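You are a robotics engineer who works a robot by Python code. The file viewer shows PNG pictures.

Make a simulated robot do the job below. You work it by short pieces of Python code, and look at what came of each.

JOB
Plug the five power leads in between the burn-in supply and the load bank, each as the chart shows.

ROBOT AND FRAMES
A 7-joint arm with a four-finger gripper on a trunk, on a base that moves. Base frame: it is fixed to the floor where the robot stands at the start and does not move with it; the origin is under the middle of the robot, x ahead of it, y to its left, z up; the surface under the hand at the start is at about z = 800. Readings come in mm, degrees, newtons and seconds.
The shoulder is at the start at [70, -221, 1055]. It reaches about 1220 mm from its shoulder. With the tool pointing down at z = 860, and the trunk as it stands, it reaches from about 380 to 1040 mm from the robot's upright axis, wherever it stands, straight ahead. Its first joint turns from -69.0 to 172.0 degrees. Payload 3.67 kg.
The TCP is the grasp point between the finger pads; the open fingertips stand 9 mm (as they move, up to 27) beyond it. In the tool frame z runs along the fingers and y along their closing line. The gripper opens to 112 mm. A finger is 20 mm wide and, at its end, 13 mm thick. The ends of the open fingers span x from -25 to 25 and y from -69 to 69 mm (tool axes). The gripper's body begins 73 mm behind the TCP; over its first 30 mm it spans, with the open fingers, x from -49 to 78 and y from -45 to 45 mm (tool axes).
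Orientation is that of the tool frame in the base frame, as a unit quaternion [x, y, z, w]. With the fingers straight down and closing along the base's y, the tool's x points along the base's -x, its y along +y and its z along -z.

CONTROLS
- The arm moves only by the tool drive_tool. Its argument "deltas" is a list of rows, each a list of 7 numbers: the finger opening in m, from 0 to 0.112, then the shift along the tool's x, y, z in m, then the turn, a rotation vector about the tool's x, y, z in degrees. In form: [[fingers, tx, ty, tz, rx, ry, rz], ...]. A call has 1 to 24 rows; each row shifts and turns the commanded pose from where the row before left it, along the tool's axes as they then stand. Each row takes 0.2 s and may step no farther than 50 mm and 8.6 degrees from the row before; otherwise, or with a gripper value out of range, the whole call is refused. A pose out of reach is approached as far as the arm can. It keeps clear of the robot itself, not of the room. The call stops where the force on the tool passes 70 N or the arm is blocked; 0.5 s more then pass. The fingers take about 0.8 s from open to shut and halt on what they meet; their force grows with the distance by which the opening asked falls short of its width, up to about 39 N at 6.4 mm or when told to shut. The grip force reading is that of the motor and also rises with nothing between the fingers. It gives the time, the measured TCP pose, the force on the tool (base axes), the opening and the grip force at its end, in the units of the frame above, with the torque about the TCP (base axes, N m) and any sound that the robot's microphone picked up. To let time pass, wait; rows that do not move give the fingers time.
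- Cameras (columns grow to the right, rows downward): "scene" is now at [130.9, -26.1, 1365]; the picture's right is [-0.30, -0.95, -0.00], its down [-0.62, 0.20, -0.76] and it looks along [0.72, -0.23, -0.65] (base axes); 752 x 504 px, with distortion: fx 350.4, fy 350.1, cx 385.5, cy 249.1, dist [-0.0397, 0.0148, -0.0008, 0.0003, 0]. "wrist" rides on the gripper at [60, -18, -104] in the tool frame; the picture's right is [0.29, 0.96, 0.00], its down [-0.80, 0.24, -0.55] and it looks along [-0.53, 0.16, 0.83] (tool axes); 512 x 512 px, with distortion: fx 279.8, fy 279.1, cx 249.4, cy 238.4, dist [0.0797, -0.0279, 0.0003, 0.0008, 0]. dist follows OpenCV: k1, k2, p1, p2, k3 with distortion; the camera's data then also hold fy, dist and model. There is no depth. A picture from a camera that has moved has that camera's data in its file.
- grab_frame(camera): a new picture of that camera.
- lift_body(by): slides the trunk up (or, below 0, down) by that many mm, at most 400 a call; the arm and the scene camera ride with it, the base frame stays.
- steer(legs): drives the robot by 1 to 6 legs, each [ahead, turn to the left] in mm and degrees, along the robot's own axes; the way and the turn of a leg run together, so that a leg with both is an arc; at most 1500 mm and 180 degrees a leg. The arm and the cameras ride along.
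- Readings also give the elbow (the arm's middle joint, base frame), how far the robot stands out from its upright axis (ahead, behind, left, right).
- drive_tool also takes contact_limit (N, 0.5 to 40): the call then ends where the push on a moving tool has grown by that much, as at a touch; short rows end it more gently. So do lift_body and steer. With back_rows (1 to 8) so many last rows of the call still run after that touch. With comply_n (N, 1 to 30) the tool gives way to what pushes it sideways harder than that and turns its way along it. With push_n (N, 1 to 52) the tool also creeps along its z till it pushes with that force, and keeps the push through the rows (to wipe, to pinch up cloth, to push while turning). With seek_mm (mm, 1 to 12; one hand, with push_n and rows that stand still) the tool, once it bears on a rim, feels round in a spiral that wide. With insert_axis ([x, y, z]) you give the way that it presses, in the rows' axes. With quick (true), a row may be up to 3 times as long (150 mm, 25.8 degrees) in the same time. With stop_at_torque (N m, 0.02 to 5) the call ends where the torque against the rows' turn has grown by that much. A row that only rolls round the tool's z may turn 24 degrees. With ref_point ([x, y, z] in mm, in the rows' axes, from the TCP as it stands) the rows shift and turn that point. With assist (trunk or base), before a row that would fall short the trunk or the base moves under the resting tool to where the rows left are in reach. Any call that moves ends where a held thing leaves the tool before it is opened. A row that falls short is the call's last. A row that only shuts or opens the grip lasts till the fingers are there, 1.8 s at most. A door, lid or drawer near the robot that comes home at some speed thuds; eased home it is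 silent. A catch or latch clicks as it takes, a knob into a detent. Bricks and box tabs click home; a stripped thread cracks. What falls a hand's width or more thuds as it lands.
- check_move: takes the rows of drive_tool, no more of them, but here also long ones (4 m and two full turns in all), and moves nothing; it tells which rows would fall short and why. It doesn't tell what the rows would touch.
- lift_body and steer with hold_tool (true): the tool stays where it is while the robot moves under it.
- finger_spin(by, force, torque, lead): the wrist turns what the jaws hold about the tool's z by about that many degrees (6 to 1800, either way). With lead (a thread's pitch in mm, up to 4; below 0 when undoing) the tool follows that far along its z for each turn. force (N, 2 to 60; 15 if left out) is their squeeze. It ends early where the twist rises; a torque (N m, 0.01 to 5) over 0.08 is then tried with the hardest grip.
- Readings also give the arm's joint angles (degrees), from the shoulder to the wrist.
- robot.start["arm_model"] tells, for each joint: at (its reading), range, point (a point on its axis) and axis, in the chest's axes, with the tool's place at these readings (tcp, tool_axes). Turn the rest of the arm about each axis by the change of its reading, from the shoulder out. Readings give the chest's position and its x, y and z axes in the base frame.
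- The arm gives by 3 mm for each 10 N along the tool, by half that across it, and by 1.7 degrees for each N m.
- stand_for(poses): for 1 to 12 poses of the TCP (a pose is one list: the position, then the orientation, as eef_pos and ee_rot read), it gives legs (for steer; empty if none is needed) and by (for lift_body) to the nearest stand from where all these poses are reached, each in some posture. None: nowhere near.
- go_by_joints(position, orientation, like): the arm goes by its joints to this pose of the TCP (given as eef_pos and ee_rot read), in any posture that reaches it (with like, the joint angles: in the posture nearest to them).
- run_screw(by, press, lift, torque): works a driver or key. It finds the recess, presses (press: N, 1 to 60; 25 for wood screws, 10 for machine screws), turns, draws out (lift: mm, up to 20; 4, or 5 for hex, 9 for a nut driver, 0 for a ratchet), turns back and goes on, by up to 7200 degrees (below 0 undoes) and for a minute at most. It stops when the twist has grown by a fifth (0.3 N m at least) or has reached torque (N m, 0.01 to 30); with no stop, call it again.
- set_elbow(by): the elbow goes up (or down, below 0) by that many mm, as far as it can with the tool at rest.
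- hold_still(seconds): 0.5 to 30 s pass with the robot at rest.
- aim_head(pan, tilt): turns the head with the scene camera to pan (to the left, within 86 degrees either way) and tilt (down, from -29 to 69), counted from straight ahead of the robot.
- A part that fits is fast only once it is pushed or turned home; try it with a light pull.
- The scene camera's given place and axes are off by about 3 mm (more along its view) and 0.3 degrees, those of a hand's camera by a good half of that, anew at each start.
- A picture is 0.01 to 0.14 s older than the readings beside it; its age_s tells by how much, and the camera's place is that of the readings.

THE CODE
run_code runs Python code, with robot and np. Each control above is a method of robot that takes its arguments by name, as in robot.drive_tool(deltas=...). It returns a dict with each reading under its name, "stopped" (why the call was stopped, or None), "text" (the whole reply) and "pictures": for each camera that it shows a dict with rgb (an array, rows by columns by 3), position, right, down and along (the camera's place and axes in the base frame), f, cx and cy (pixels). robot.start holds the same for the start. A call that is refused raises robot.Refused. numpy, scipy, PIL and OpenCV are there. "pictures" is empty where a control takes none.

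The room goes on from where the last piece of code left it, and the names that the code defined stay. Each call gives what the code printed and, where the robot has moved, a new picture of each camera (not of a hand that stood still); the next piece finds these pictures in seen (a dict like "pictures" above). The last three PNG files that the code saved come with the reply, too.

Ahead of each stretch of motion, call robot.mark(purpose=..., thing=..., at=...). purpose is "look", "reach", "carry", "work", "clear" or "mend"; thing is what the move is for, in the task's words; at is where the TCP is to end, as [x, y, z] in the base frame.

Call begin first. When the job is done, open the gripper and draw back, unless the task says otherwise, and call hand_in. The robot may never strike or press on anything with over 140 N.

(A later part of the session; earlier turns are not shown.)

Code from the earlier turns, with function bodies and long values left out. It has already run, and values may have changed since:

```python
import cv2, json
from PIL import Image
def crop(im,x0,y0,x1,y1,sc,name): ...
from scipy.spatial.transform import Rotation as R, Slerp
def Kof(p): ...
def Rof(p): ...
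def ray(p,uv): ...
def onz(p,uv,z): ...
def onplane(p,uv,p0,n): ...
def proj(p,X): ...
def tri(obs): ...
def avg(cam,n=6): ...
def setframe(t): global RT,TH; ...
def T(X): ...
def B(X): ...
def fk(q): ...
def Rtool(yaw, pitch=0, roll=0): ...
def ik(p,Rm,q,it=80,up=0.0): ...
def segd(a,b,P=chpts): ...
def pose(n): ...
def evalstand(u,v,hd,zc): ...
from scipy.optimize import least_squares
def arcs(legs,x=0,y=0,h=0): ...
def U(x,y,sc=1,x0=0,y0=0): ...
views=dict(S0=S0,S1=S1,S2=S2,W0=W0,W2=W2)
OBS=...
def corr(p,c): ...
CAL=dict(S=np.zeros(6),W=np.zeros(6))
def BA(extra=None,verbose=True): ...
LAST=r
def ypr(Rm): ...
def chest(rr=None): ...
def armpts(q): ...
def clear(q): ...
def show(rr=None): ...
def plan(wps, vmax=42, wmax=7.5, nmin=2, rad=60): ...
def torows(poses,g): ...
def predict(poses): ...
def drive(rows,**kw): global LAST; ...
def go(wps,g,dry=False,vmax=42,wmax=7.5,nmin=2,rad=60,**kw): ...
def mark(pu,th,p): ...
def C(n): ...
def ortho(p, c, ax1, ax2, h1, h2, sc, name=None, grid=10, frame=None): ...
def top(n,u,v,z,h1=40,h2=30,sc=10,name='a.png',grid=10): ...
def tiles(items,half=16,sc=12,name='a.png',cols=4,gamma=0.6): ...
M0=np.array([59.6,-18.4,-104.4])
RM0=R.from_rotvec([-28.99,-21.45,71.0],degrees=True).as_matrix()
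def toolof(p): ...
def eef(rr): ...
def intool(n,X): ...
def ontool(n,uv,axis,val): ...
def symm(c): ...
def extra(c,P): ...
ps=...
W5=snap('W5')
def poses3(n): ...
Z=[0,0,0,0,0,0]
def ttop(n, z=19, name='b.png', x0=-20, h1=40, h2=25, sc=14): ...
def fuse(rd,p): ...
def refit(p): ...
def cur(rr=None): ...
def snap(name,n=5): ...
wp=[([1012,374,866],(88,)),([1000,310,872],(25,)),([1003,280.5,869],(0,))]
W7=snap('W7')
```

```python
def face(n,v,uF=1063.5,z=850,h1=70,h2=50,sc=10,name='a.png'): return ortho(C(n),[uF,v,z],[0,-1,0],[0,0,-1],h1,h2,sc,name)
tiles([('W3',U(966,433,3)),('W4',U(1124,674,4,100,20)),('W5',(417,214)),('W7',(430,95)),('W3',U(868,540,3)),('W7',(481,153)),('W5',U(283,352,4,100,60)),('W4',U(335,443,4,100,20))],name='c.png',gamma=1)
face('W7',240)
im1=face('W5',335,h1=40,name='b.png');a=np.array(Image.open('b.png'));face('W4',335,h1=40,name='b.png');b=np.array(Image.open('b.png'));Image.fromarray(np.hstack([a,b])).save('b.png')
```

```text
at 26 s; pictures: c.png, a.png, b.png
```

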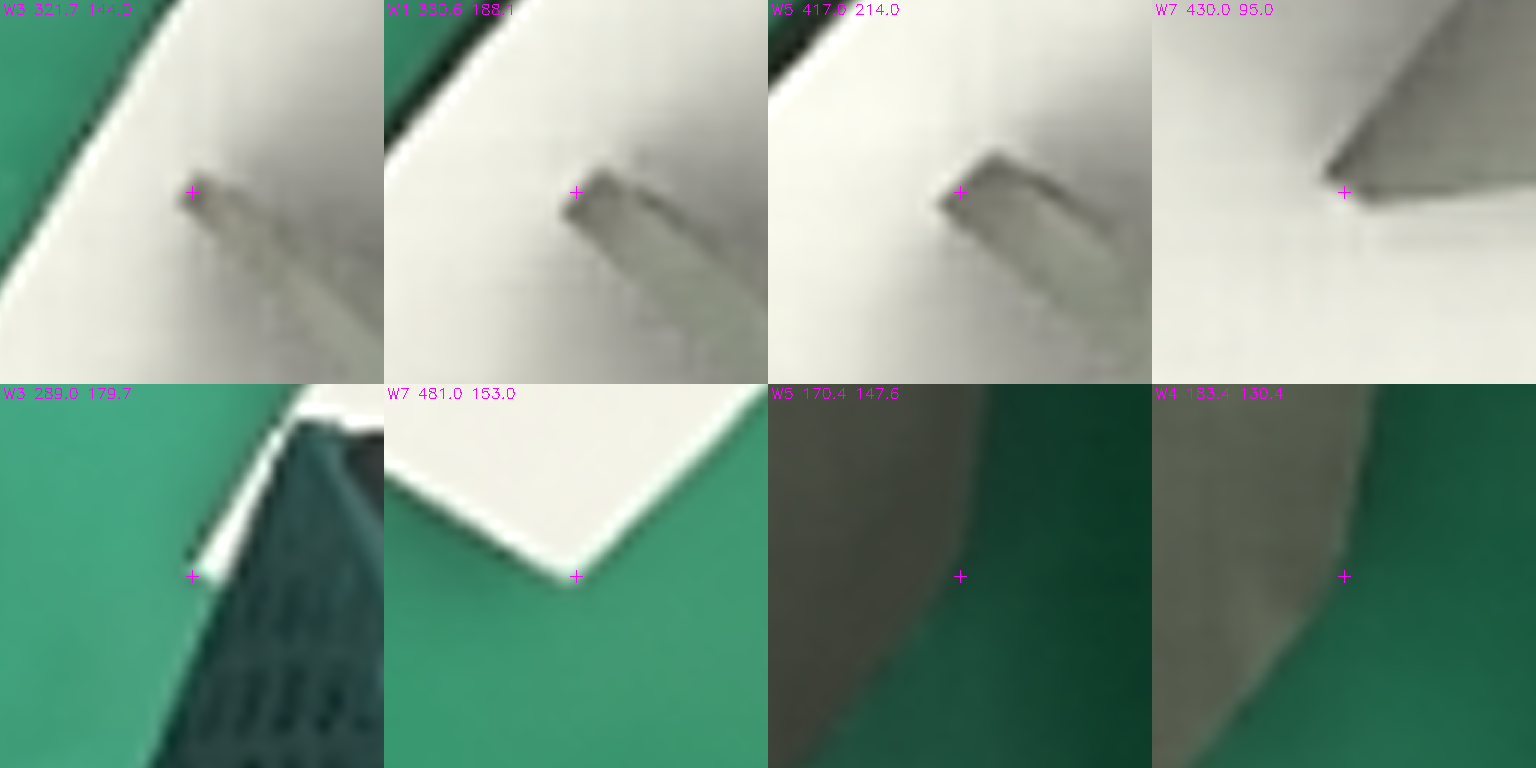

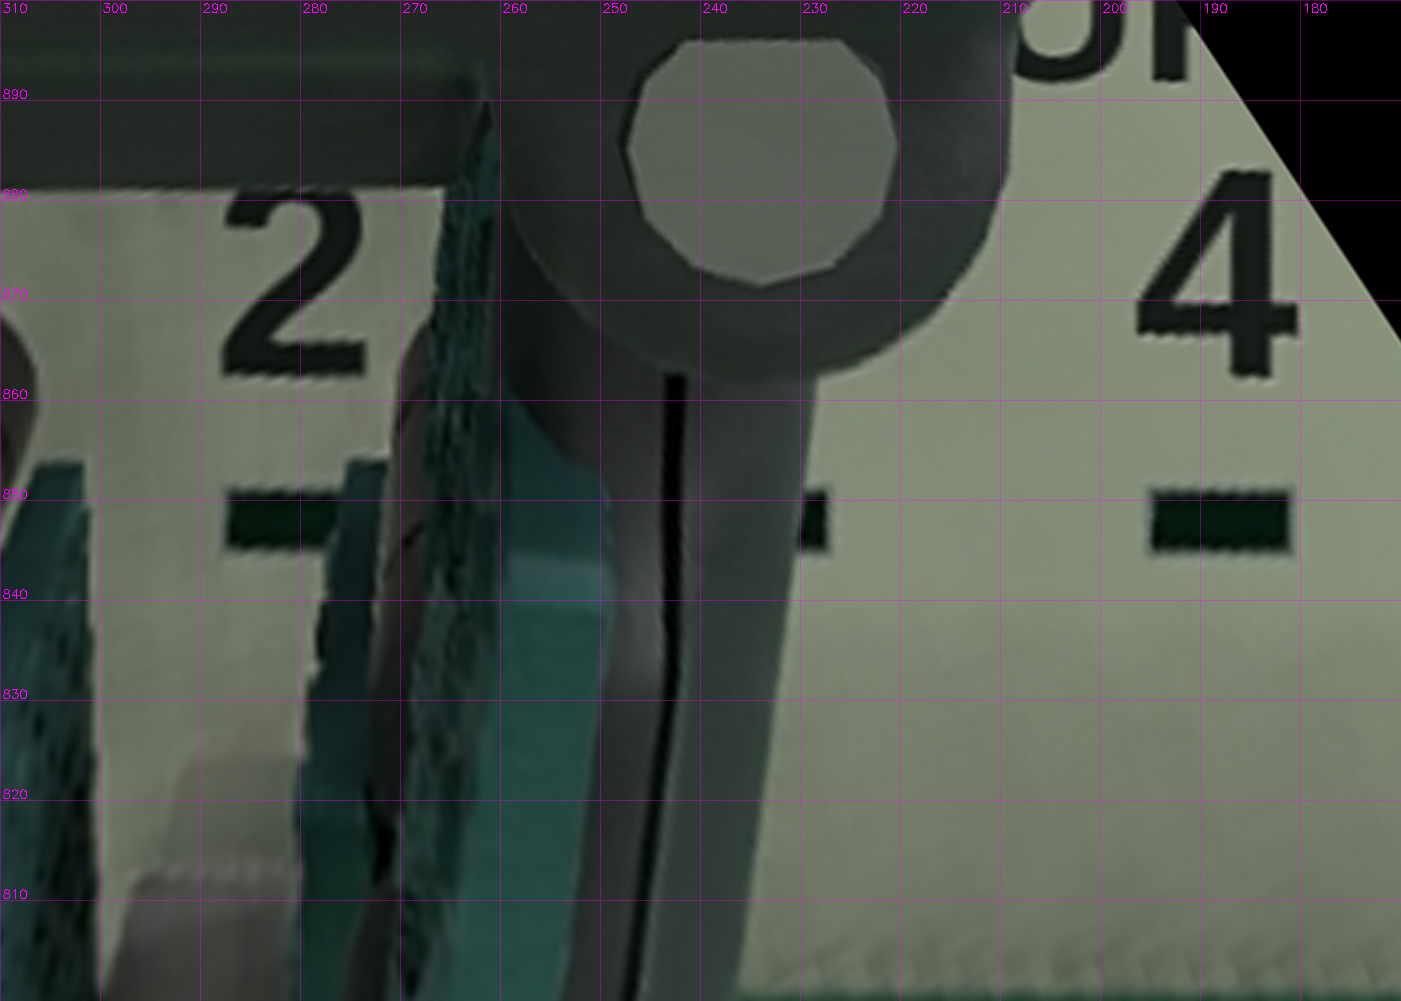

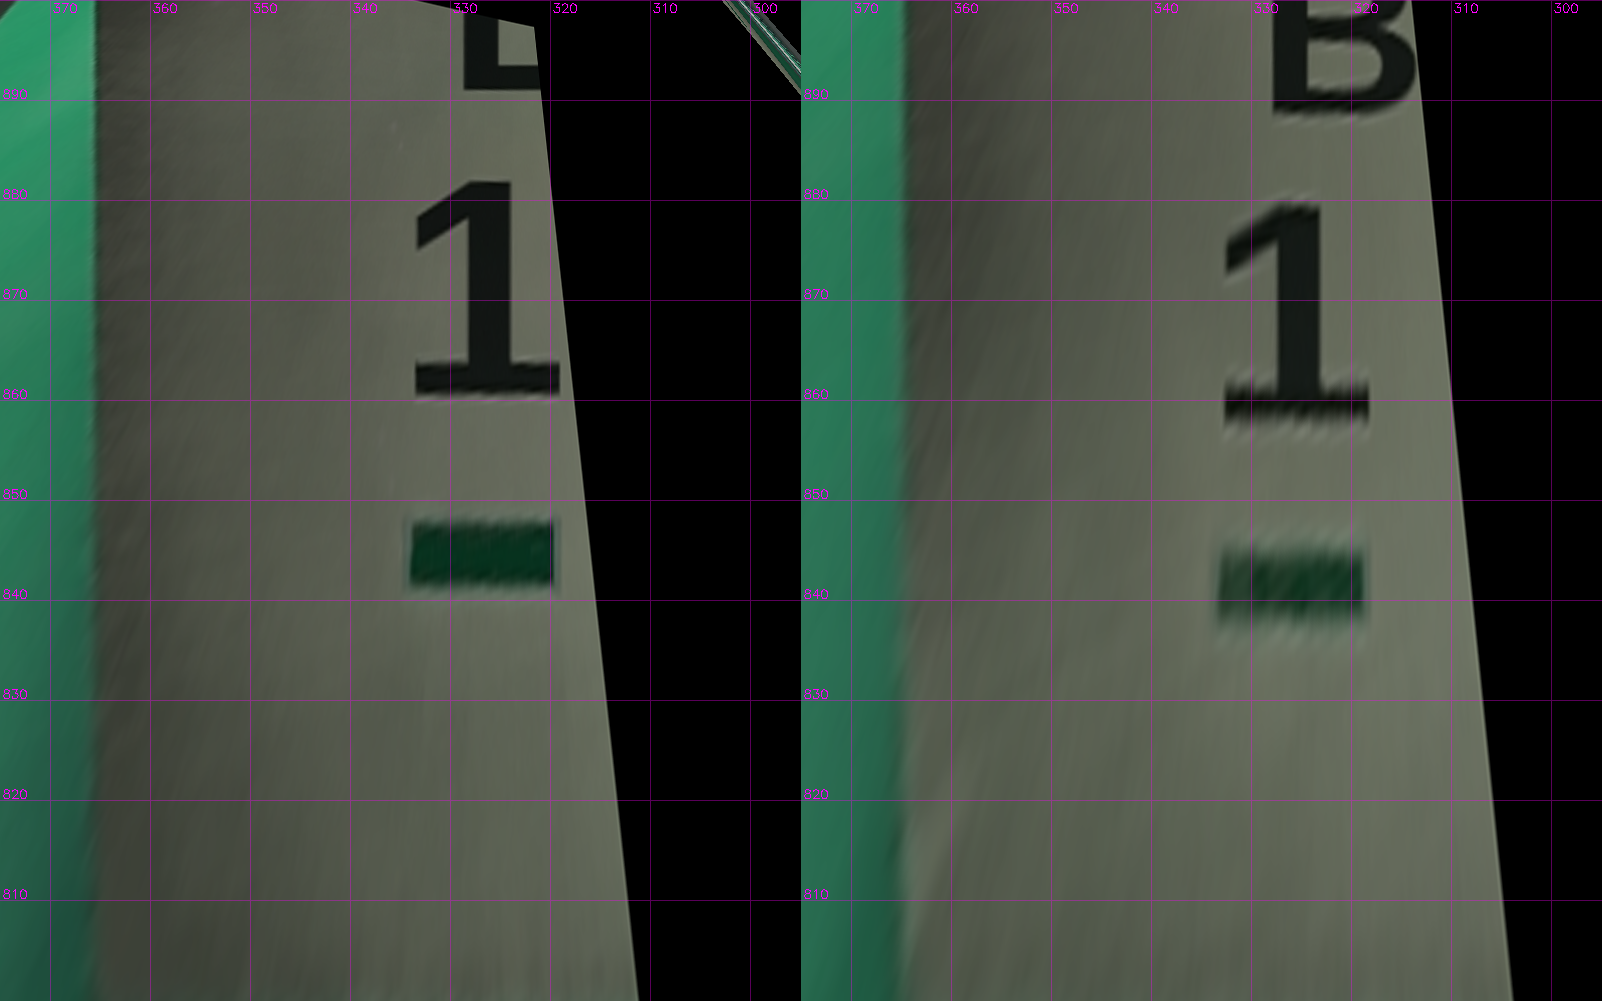

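```python
def fpix(n,v,z,uF=1063.5): return tuple(proj(C(n),B([uF,v,z]))[0])
OBS['rib']=dict(W3=(320.6,144.8),W4=(379.2,189.7),W5=(415.1,214.9),W7=(431.7,96.3))
OBS['rib2']=dict(W3=(322.3,142.2),W4=(382.8,186.2),W5=(419.9,210.6),W7=(428.2,93.6))
OBS['cbase']=dict(W3=(289.2,179.2),W7=(480.4,153.9))
OBS['supBL']=dict(W3=OBS['supBL']['W3'],W2=OBS['supBL']['W2'])
OBS['s1']=dict(W2=OBS['s1']['W2'],W4=fpix('W4',326.0,841.4),W5=fpix('W5',326.8,844.6))
OBS['wUa']['W5']=U(641,640,4,100,60);OBS['wUb']['W5']=U(560,831,4,100,60)
OBS['s4']=dict(W7=fpix('W7',188,847.9),S0=U(539,329,4,220,90))
LINE=[('W7',fpix('W7',280.4,847.9),2)]
DV={}
def BA(extra=None,verbose=True):
    names=[n for n in OBS if len(OBS[n])>1];vs=sorted({v for n in names for v in OBS[n]});nv=len(vs)
    X0=np.array([tri([(views[v],uv) for v,uv in OBS[n].items()])[0] for n in names])
    def res(x):
        c=dict(S=x[:6],W=x[6:12]);D=x[12:12+6*nv].reshape(-1,6);X=x[12+6*nv:].reshape(-1,3);out=[x[:6]/[3,3,4,.3,.3,.3],x[6:12]/[1.7,1.7,2.5,.17,.17,.17]]
        for v,d in zip(vs,D):
            idx=[i for i,n in enumerate(names) if v in OBS[n]];c[v]=c[v[0]]+d
            out.append(d/([.4]*3+[.06]*3 if v[0]=='W' else [.8]*3+[.08]*3))
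            out.append(((proj(corr(views[v],c[v]),X[idx])-np.array([OBS[names[i]][v] for i in idx]))/0.4).ravel())
        if extra: out.append(extra(c,dict(zip(names,X))))
        return np.concatenate(out)
    so=least_squares(res,np.r_[CAL['S'],CAL['W'],np.zeros(6*nv),X0.ravel()],loss='soft_l1',f_scale=2,max_nfev=25)
    CAL['S']=so.x[:6];CAL['W']=so.x[6:12];P=dict(zip(names,so.x[12+6*nv:].reshape(-1,3)));DV.update(zip(vs,so.x[12:12+6*nv].reshape(-1,6)))
    sd=np.sqrt(np.diag(np.linalg.inv(so.jac.T@so.jac)))
    with np.printoptions(precision=2): print('rms',np.sqrt(np.mean(so.fun**2)),CAL,sd[:12])
    if verbose:
        for n in names: print(n,T(P[n]),end='; ')
    return P
def extra2(c,P):
    a,b=T(P['s1']),T(P['s4'])
    return np.r_[extra(c,P),(a[2]-b[2])/.1,(a[0]-b[0])/1.0,(proj(corr(W7,c['W7']),P['s1']+(P['s4']-P['s1'])/3)[0]-LINE[0][1])/.4]
P=BA(extra2);print(symm(CAL['W']),DV['W7'])
```

```text
rms 1.0413585787317632 {'S': array([ 2.83,  0.12, -0.17, -0.11,  0.04, -0.07]), 'W': array([-0.99, -0.06, -4.35, -0.26,  0.02, -0.12])} [1.79 2.09 2.   0.14 0.12 0.1  0.31 1.12 1.81 0.1  0.08 0.08]
chTL [ 909.2  412.  1096.2]; chTR [ 872.   180.7 1093.5]; chBL [811.4 431.1 811.6]; chBR [771.4 198.1 812. ]; seamF [637.2 646.1 802.8]; seamB [1242.8  640.3  822.8]; seamBR [1268.2 -446.8  810.7]; oU [719.7 424.2 816.3]; yU [685.6 568.7 816.6]; bU [668.9 449.4 816.6]; rU [981.6 497.7 812.5]; yB [ 690.8 -127.7  819.4]; oB [ 725.  -264.6  809.5]; bB [ 669.9 -234.9  813.2]; rB [ 987.1 -186.3  814.8]; wB [1038.4 -308.2  814.9]; A [1062.9   51.9  858.7]; E [1063.3 -126.4  859. ]; supBR [1061.6  112.6  813.4]; s5 [1057.1  151.6  863.7]; supBL [1061.4  363.5  806.6]; supTL [1064.   367.   912.9]; s1 [1059.7  326.7  856.9]; wUa [1012.1  383.2  813.6]; wUb [1011.9  420.9  807.7];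 rib [935.5 361.  806.2]; rUa [974.  485.2 811.4]; rUc [988.6 488.5 808.4]; rib2 [935.  358.2 806.4]; cbase [953.7 407.8 806.3]; s4 [1058.7  193.7  857. ]; (array([[ 24.3,  54.9,   2.7],
       [  5.6,  54.6,   1.7],
       [ -4.9,  55. ,   2.6],
       [-22.9,  54.3,   1.5],
       [ 25.8,  27.8, -81.6],
       [ 25.5,  27.7, -26.4]]), array([ 0.7, -0.2,  0.3, -0.5,  0.1,  0.3]), array([  61.7,  -20.1, -108. ])) [ 1.3  0.4 -0.3 -0.   0.1 -0.1]
at 26 s; pictures: none, as the robot has not moved
```

```python
import time
def projf(p,X):
    Xc=(np.atleast_2d(X)-p['position'])@Rof(p);x=Xc[:,0]/Xc[:,2];y=Xc[:,1]/Xc[:,2];k1,k2,p1,p2,_=p['dist'];r2=x*x+y*y;f=1+k1*r2+k2*r2*r2
    return np.c_[(x*f+2*p1*x*y+p2*(r2+2*x*x))*p['f']+p['cx'],(y*f+p1*(r2+2*y*y)+2*p2*x*y)*p['fy']+p['cy']]
proj=projf
def BA(extra=None,verbose=True):
    names=[n for n in OBS if len(OBS[n])>1];vs=sorted({v for n in names for v in OBS[n]});nv=len(vs)
    X0=np.array([tri([(views[v],uv) for v,uv in OBS[n].items()])[0] for n in names]);lab=[]
    def res(x):
        c=dict(S=x[:6],W=x[6:12]);D=x[12:12+6*nv].reshape(-1,6);X=x[12+6*nv:].reshape(-1,3);out=[x[:6]/[3,3,4,.3,.3,.3],x[6:12]/[1.7,1.7,2.5,.17,.17,.17]];lab[:]=['pr']*12
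        for v,d in zip(vs,D):
            idx=[i for i,n in enumerate(names) if v in OBS[n]];c[v]=c[v[0]]+d
            out.append(d/([.4]*3+[.06]*3 if v[0]=='W' else [.8]*3+[.08]*3));lab.extend([v]*6)
            out.append(((proj(corr(views[v],c[v]),X[idx])-np.array([OBS[names[i]][v] for i in idx]))/0.4).ravel());lab.extend([v+':'+names[i] for i in idx for _ in (0,1)])
        if extra: out.append(extra(c,dict(zip(names,X))));lab.extend(['ex%d'%i for i in range(len(out[-1]))])
        return np.concatenate(out)
    x=np.r_[np.zeros(12+6*nv),X0.ravel()]
    for it in range(9):
        f=res(x);J=np.array([(res(x+1e-4*e)-f)/1e-4 for e in np.eye(len(x))]).T
        w=np.ones(len(f)) if it<3 else 1/np.sqrt(1+(f/2)**2)
        dx=np.linalg.lstsq(J*w[:,None],-f*w,rcond=None)[0];x+=dx
    CAL['S']=x[:6];CAL['W']=x[6:12];P=dict(zip(names,x[12+6*nv:].reshape(-1,3)));DV.update(zip(vs,x[12:12+6*nv].reshape(-1,6)))
    sd=np.sqrt(np.diag(np.linalg.inv(J.T@J)));f=res(x)
    with np.printoptions(precision=2): print('rms',np.sqrt(np.mean(f**2)),abs(dx).max(),CAL,sd[:12],[(lab[i],round(f[i],1)) for i in np.argsort(-abs(f))[:8]])
    if verbose:
        for n in names: print(n,T(P[n]),end='; ')
    return P
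P=BA(extra2);print(symm(CAL['W']),DV['W7'])
```

```text
rms 0.6691021042545898 0.04355742628503622 {'S': array([ 3.22,  1.8 , -0.55, -0.47,  0.15,  0.07]), 'W': array([-0.98, -2.02, -2.04, -0.04, -0.02, -0.08])} [1.49 1.78 1.44 0.11 0.1  0.09 0.27 0.73 1.26 0.08 0.08 0.07] [('W2:supTL', np.float64(3.8)), ('S0:seamF', np.float64(-3.3)), ('W2:supBR', np.float64(-3.0)), ('S1:chBL', np.float64(-3.0)), ('W3:wUa', np.float64(-2.2)), ('ex0', np.float64(1.6)), ('pr', np.float64(-1.6)), ('W5', np.float64(-1.6))]
chTL [ 913.5  411.6 1086.1]; chTR [ 874.4  176.7 1084.6]; chBL [811.2 430.  802.8]; chBR [770.7 195.3 803.4]; seamF [635.7 646.5 795.3]; seamB [1262.8  647.1  798.8]; seamBR [1261.8 -453.7  800.8]; oU [718.9 423.3 807.2]; yU [684.9 569.2 807.3]; bU [667.8 448.9 807.2]; rU [981.7 497.9 804.9]; yB [ 690.6 -134.9  806.1]; oB [ 718.2 -268.5  803.8]; bB [ 663.2 -238.5  807.9]; rB [ 982.  -191.7  806.5]; wB [1032.2 -313.8  806.7]; A [1060.9   46.7  848.8]; E [1059.4 -132.1  849.9]; supBR [1066.8  107.5  800.5]; s5 [1064.   146.1  848.5]; supBL [1061.8  362.1  802.2]; supTL [1064.1  365.6  910.9]; s1 [1061.3  326.2  849.7]; wUa [1013.2  380.9  813.1]; wUb [1012.8  418.6  806.2]; rib [935.2 360.3 801.7]; rUa [975.8 480.8 811.5]; rUc [990.1 483.8 808.7]; rib2 [934.6 357.4 802. ]; cbase [953.6 406.8 802.1]; s4 [1061.5  190.3  849.7]; (array([[ 24.4,  55.8,   7.7],
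       [  5.4,  55.5,   6.8],
       [ -5.3,  55.9,   7.8],
       [-23.7,  55.3,   6.7],
       [ 25.9,  28. , -78.1],
       [ 25.7,  28.1, -22.3]]), array([ 0.6, -0.2,  0.3, -0.5,  0.1,  0.3]), array([  62. ,  -20.2, -105. ])) [ 0.3  0.1  0.2 -0.   0.  -0. ]
at 26 s; pictures: none, as the robot has not moved
```

```python
tipuv=U(570,835,4,100,60)   # right front corner of the metal shell's top
print(ontool('W7',tipuv,2,20.5),ontool('W7',U(598,798,4,100,60),2,19))
UF=1061.5;ZS=849.6;VS={i:326.1-45.3*(i-1) for i in range(1,6)}
go([([UF-40-3,VS[2],ZS+22.7],(0,))],0,vmax=8)
W8=snap('W8');poses3('W8');face('W8',280,uF=UF,h1=30,h2=25,sc=16);ttop('W8',z=20.5)
```

```text
[-39.6   6.2  20.5] [-30.7   7.8  19. ]
t 27.3 p [1019.8  280.4  872.1] ypr [-0.2  0.1 -0.2] F [-0.2  0.9 -0.1] M [0.01, -0.02, 0.03] w 16.2 gf 38.9 stop None
   q [127.7, 17.7, 5.7, 91.6, -25.3, -38.4, 31.4] chest z 1174.9 clear (111, 125) {"joints allow a turn about the tool's z of": [200.0, -230.0]}
W8 cam [1019.79  280.43  872.1 ] [-0.17  0.1  -0.15] eef [1019.6   279.85  872.4 ] [-0.15  0.09 -0.13] fk [1019.59  281.55  871.9 ] [-0.13  0.06 -0.11] chest [ 145.75  298.8  1174.9 ]
at 27 s; pictures: scene, wrist, a.png, b.png
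```

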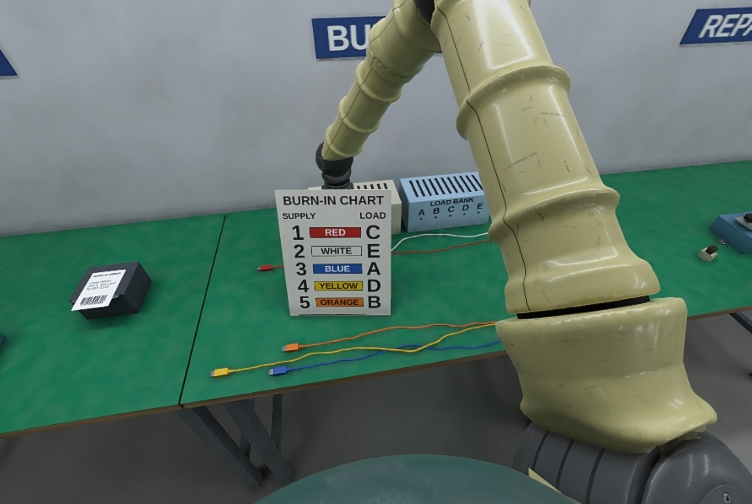

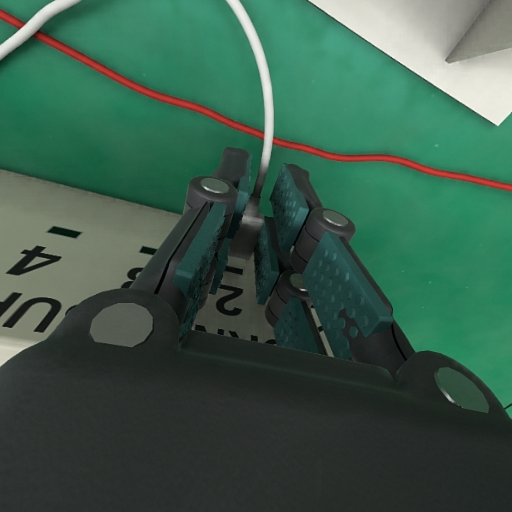

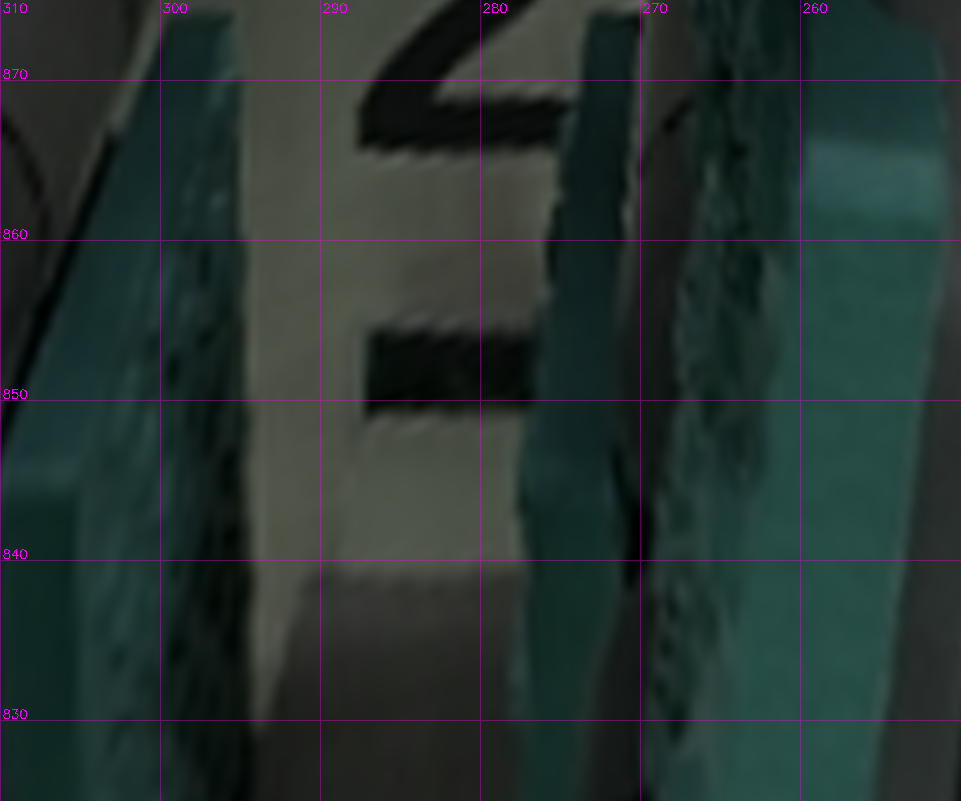

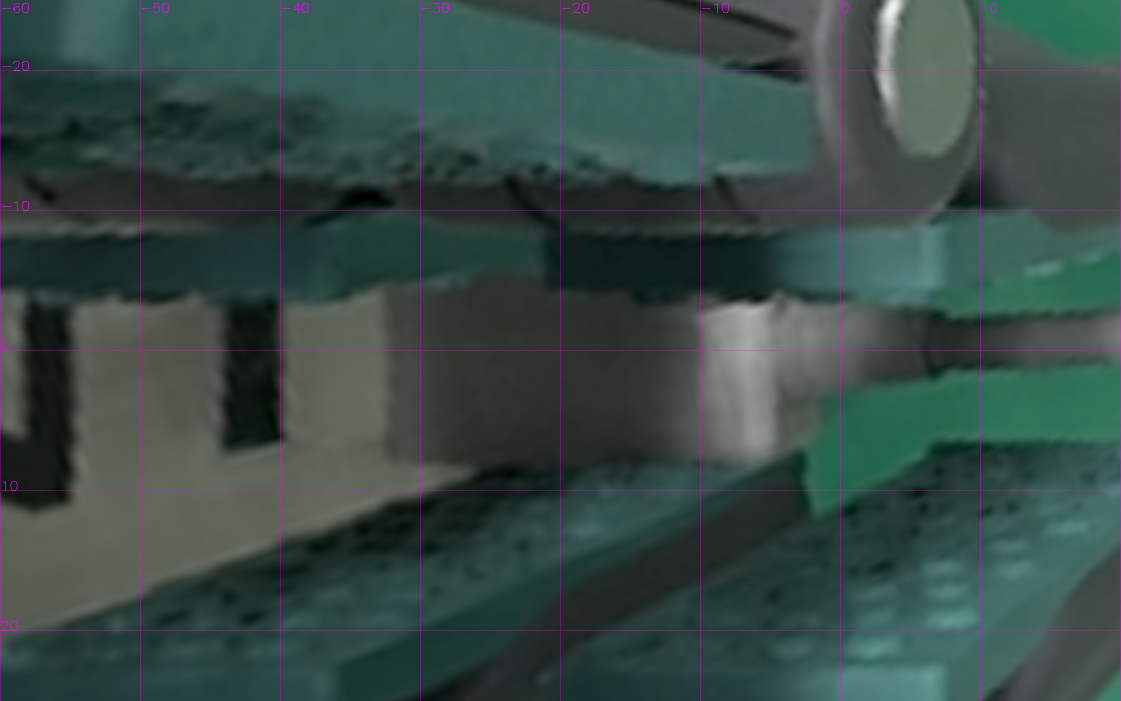

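```python
def blobs(n,v0,uF,z=850,h1=130,h2=8,sc=8,thr=.5):
    im=ortho(C(n),[uF,v0,z],[0,-1,0],[0,0,-1],h1,h2,sc).astype(float)[...,0]
    return im
ims=[]
for n in ('W7','W8'):
    face(n,236,uF=UF,z=862,h1=60,h2=24,sc=13);ims.append(np.array(Image.open('a.png')))
Image.fromarray(np.clip(np.vstack(ims)*1.6,0,255).astype(np.uint8)).save('a.png')
tiles([('W8',(447,62)),('W8',(498,126))],name='c.png',gamma=1,cols=2)
```

```text
at 27 s; pictures: a.png, c.png
```

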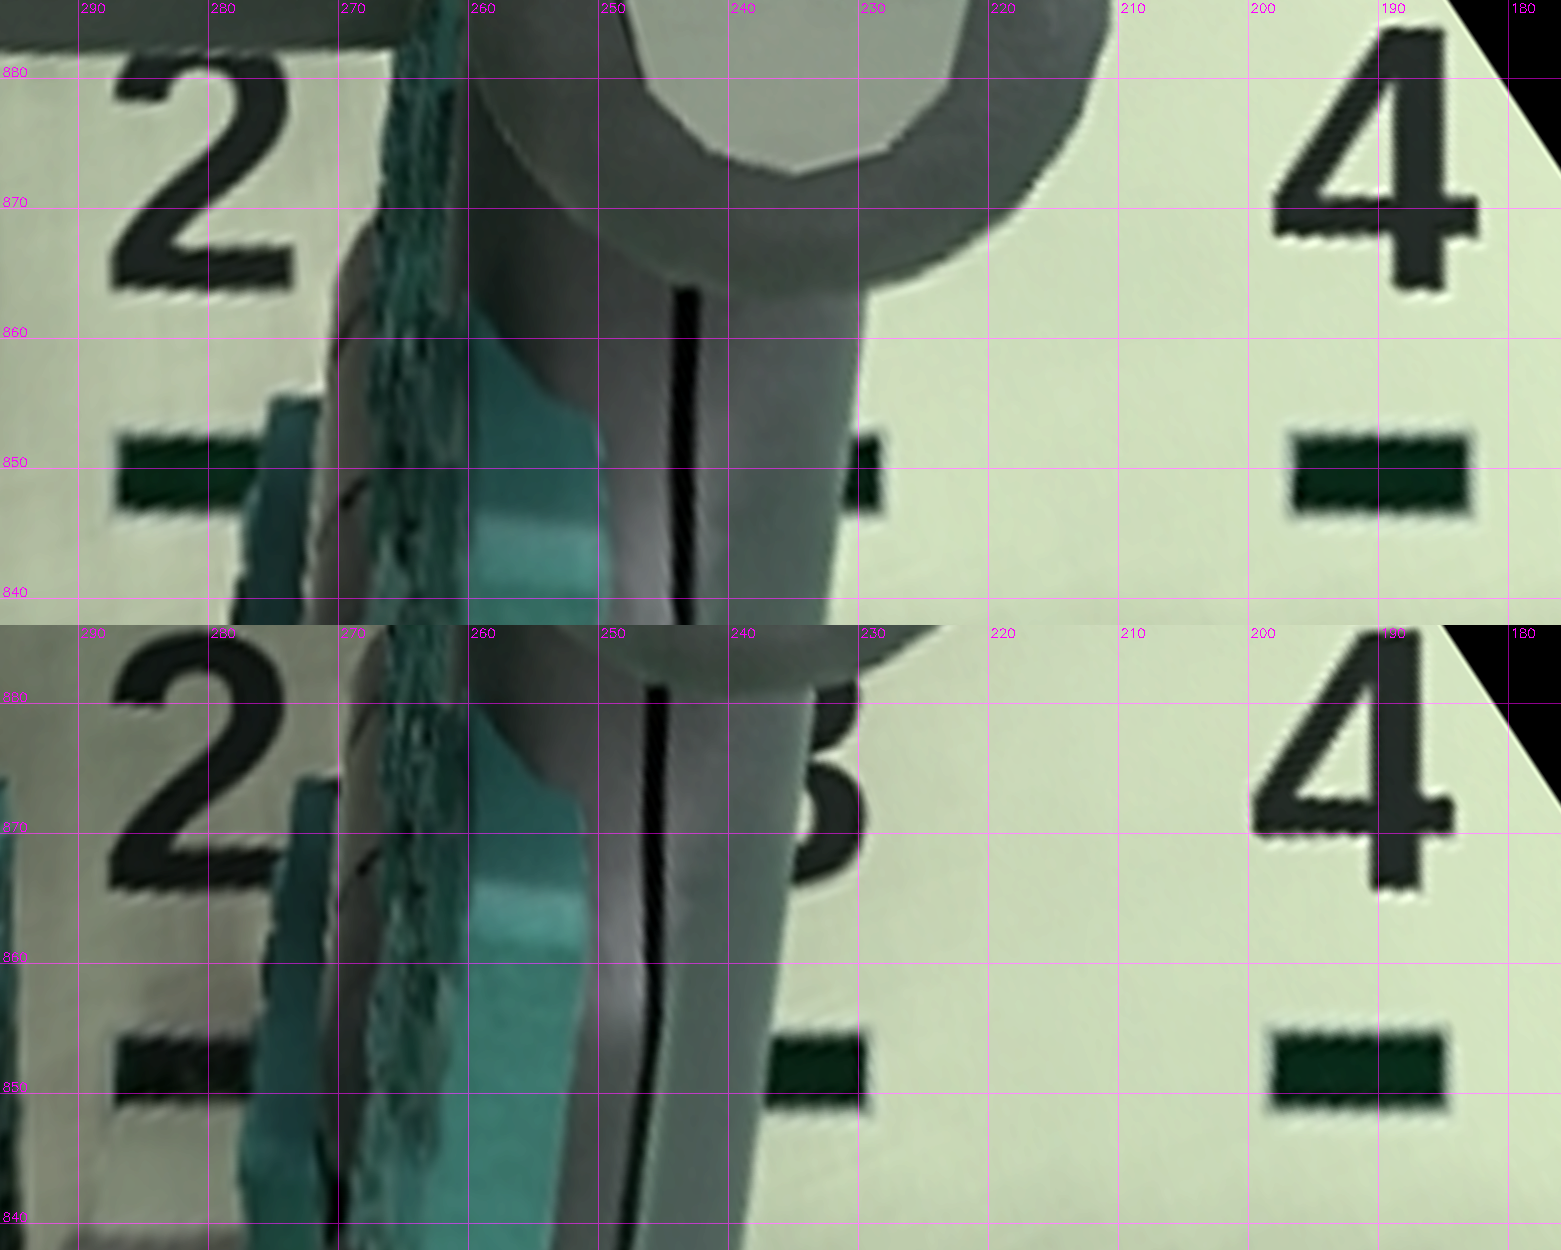

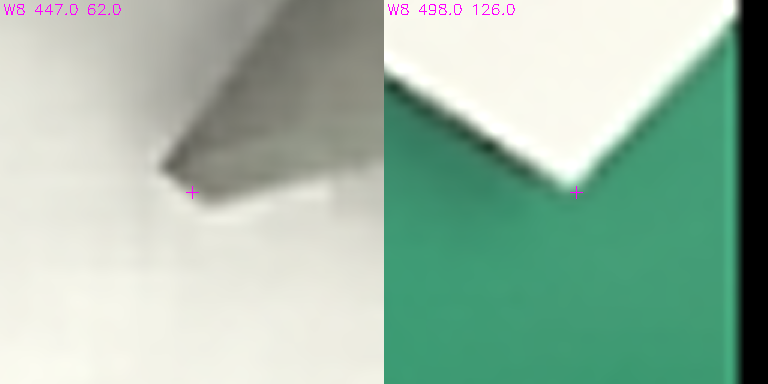

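```python
mark('work','white lead, USB plug into supply 2',[1031,280.7,872])
def fwd(d,step=1.,dy=0,dz=0,g=0,**kw):
    n=max(1,int(round(abs(d)/step)));rows=[[g/1000,-d/n/1000,(dy/1000/min(2,n) if i<2 else 0),(-dz/1000/min(2,n) if i<2 else 0),0,0,0] for i in range(n)]
    return drive(rows,**kw)
fwd(8,dy=.3,contact_limit=6)
W9=snap('W9');ttop('W9',z=20.5)
```

```text
t 28.6 p [1021.1  280.5  872.8] ypr [-0.2  0.1 -0.2] F [-0.7  0.1  0.5] M [0.02, -0.07, -0.03] w 16.2 gf 39.2 stop stopped in row 4: the force on the tool changed by as much as was asked; the commanded pose now lies on the row's line, as far along as the tool got
   q [127.7, 17.8, 5.7, 91.4, -25.2, -38.6, 31.3] chest z 1174.9 clear (113, 127) {"joints allow a turn about the tool's z of": [200.0, -230.0], 'stopped in row 4': "the force on the tool changed by as much as was asked; the commanded pose now lies on the row's line, as far along as the tool got"}
at 29 s; pictures: scene, wrist, b.png
```

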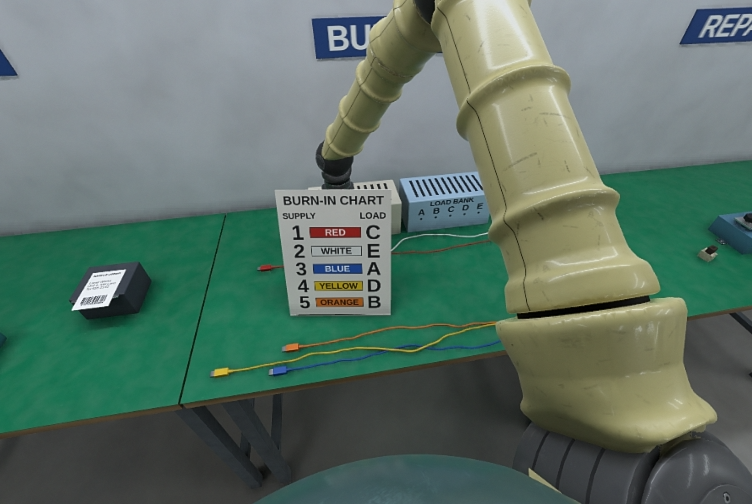

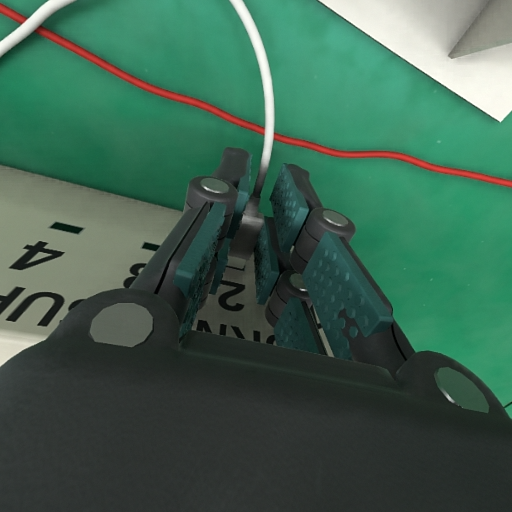

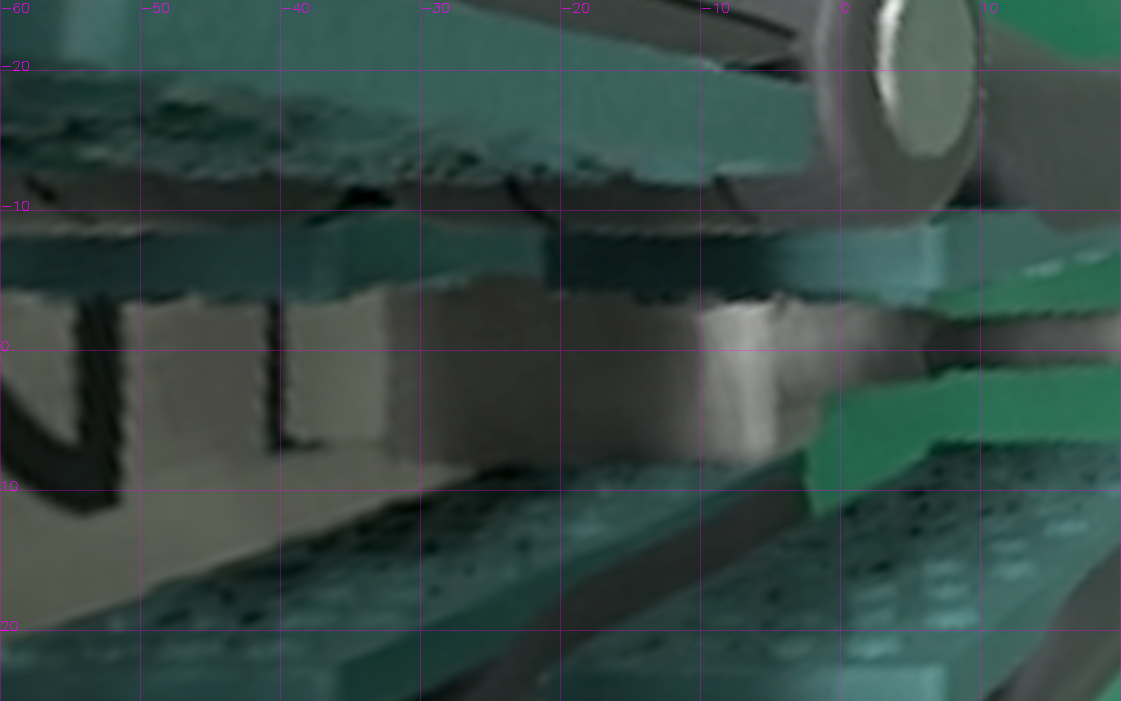

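```python
rows=[[0,0,0,-.001,0,0,0],[0,0,0,0,0,0,0]]+[[0,-.001,0,0,0,0,0]]*5
drive(rows,contact_limit=6)
W10=snap('W10');ttop('W10',z=20.5)
```

```text
t 30.7 p [1024.   281.3  872.5] ypr [-0.2  0.4 -0.1] F [-2.2  1.8 -1.8] M [0.04, 0.13, 0.03] w 16.2 gf 38.9 stop stopped in row 7: the force on the tool changed by as much as was asked; the commanded pose now lies on the row's line, as far along as the tool got
   q [127.4, 17.9, 5.9, 90.7, -25.0, -39.3, 30.9] chest z 1174.8 clear (116, 131) {"joints allow a turn about the tool's z of": [200.0, -230.0], 'stopped in row 7': "the force on the tool changed by as much as was asked; the commanded pose now lies on the row's line, as far along as the tool got"}
at 31 s; pictures: scene, wrist, b.png
```

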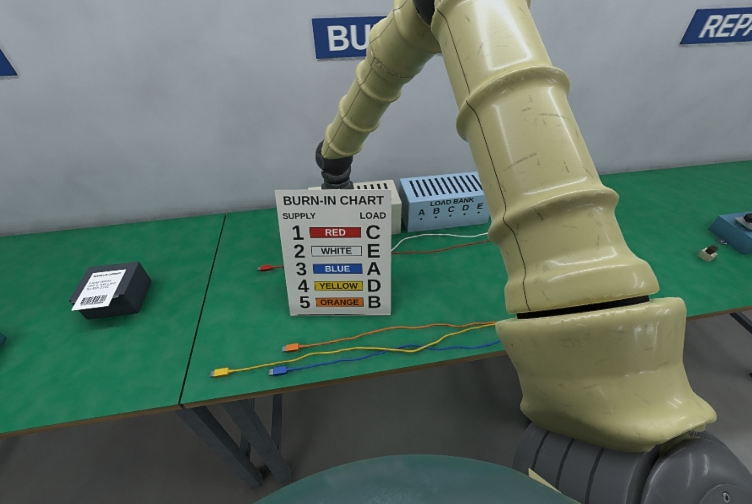

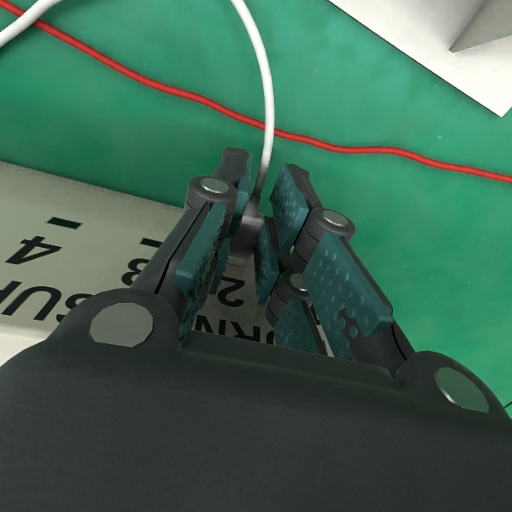

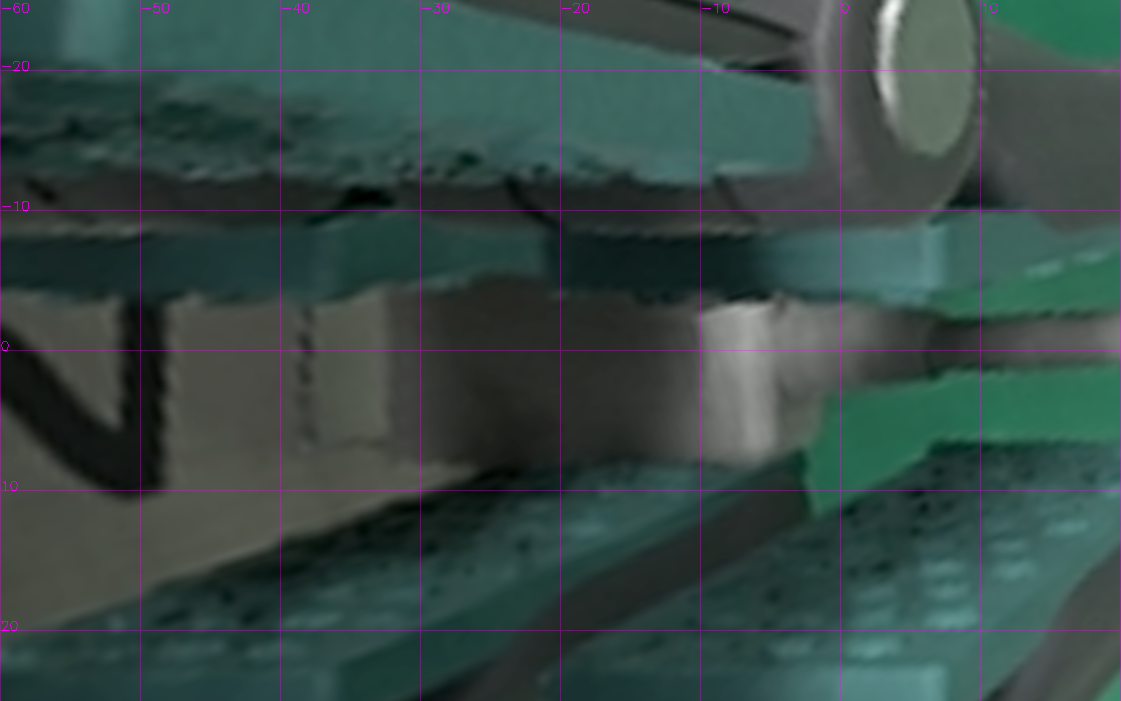

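```python
fwd(10,dy=.3,dz=-.5,contact_limit=18)
W11=snap('W11');ttop('W11',z=20.5);print(LAST['text'])
```

```text
t 33.1 p [1031.   281.2  872.4] ypr [-0.3  0.7 -0.2] F [-10.5  -0.5  -1.7] M [0.03, 0.23, 0.01] w 16.2 gf 39.0 stop None
   q [126.7, 17.9, 6.2, 89.2, -24.6, -40.5, 30.5] chest z 1174.9 clear (121, 138) {"joints allow a turn about the tool's z of": [190.0, -230.0], 'heard': 'snap'}
time: 33.1
eef_pos: [1060.3, -134.2, 871.8]
ee_rot: [0.197, 0.98, -0.001, -0.006]
contact_force: [-9.9, 3.6, -1.7]
ft_torque: [0.11, 0.2, 0.01]
grip_width: 16.2
gripper_force: 39.0
joint angles: [126.7, 17.9, 6.2, 89.2, -24.6, -40.5, 30.5]
elbow: [729.9, -164.3, 1440.4]
joints allow a turn about the tool's z of: [190.0, -230.0]
trunk travel left (down, up): [-623.0, 217.0]
robot x, y, heading: [249.9, 220.6, -0.7]
stands out: [881.0, 280.0, 300.0, 454.0]
chest position: [248.1, 220.7, 1174.9]
chest axes: [[0.9999, -0.015, 0.0003], [0.015, 0.9999, 0.0003], [-0.0003, -0.0003, 1.0]]
head pan, tilt: [-31.9, 42.1]
heard: snap
at 33 s; pictures: scene, wrist, b.png
```

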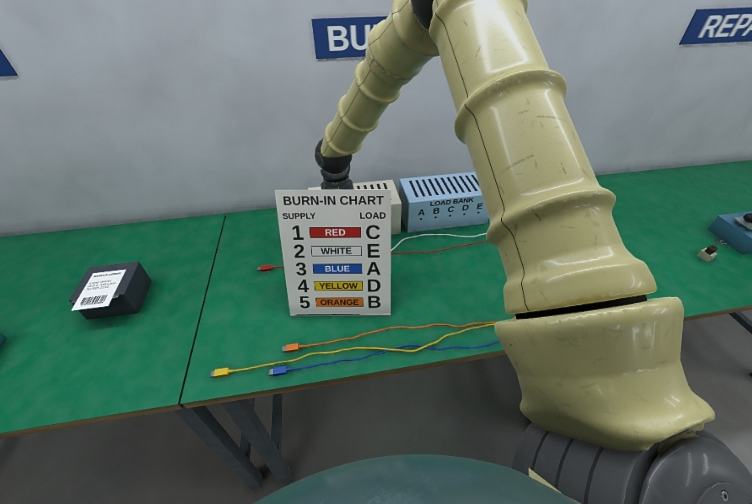

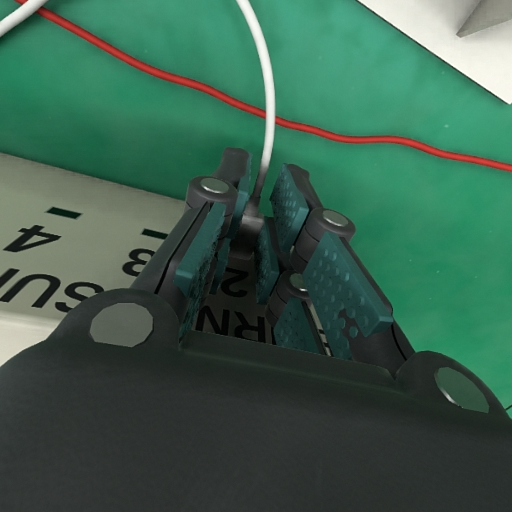

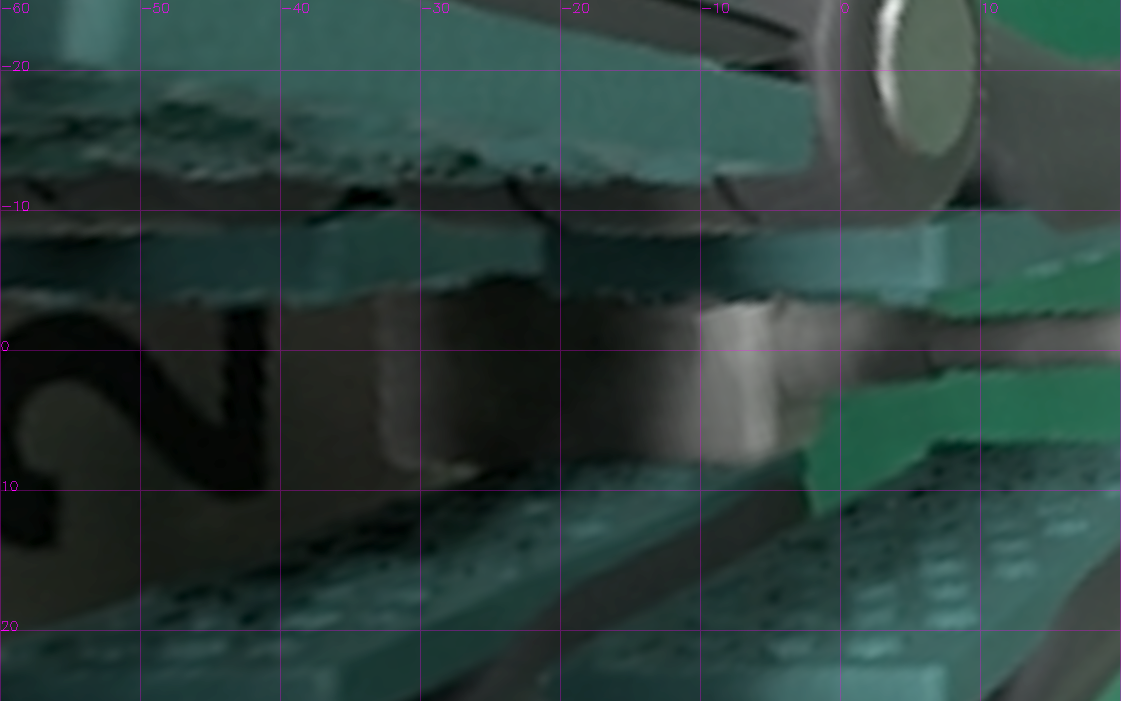

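```python
mark('work','white lead, light pull on the USB plug',[1030,281,872])
drive([[0,.001,0,0,0,0,0]]*3+[[0]+Z]*2)
W12=snap('W12');face('W12',236,uF=UF,z=862,h1=60,h2=24,sc=13)
```

```text
t 34.2 p [1030.7  281.   872.2] ypr [-0.1  0.3 -0.2] F [-2.   0.9 -0.9] M [0.03, 0.09, 0.02] w 16.2 gf 38.8 stop None
   q [127.0, 17.9, 6.0, 89.7, -24.8, -39.8, 30.5] chest z 1174.8 clear (120, 137) {'mean force': [-1.11, 2.19, -1.82], "joints allow a turn about the tool's z of": [200.0, -230.0]}
at 34 s; pictures: scene, wrist, a.png
```

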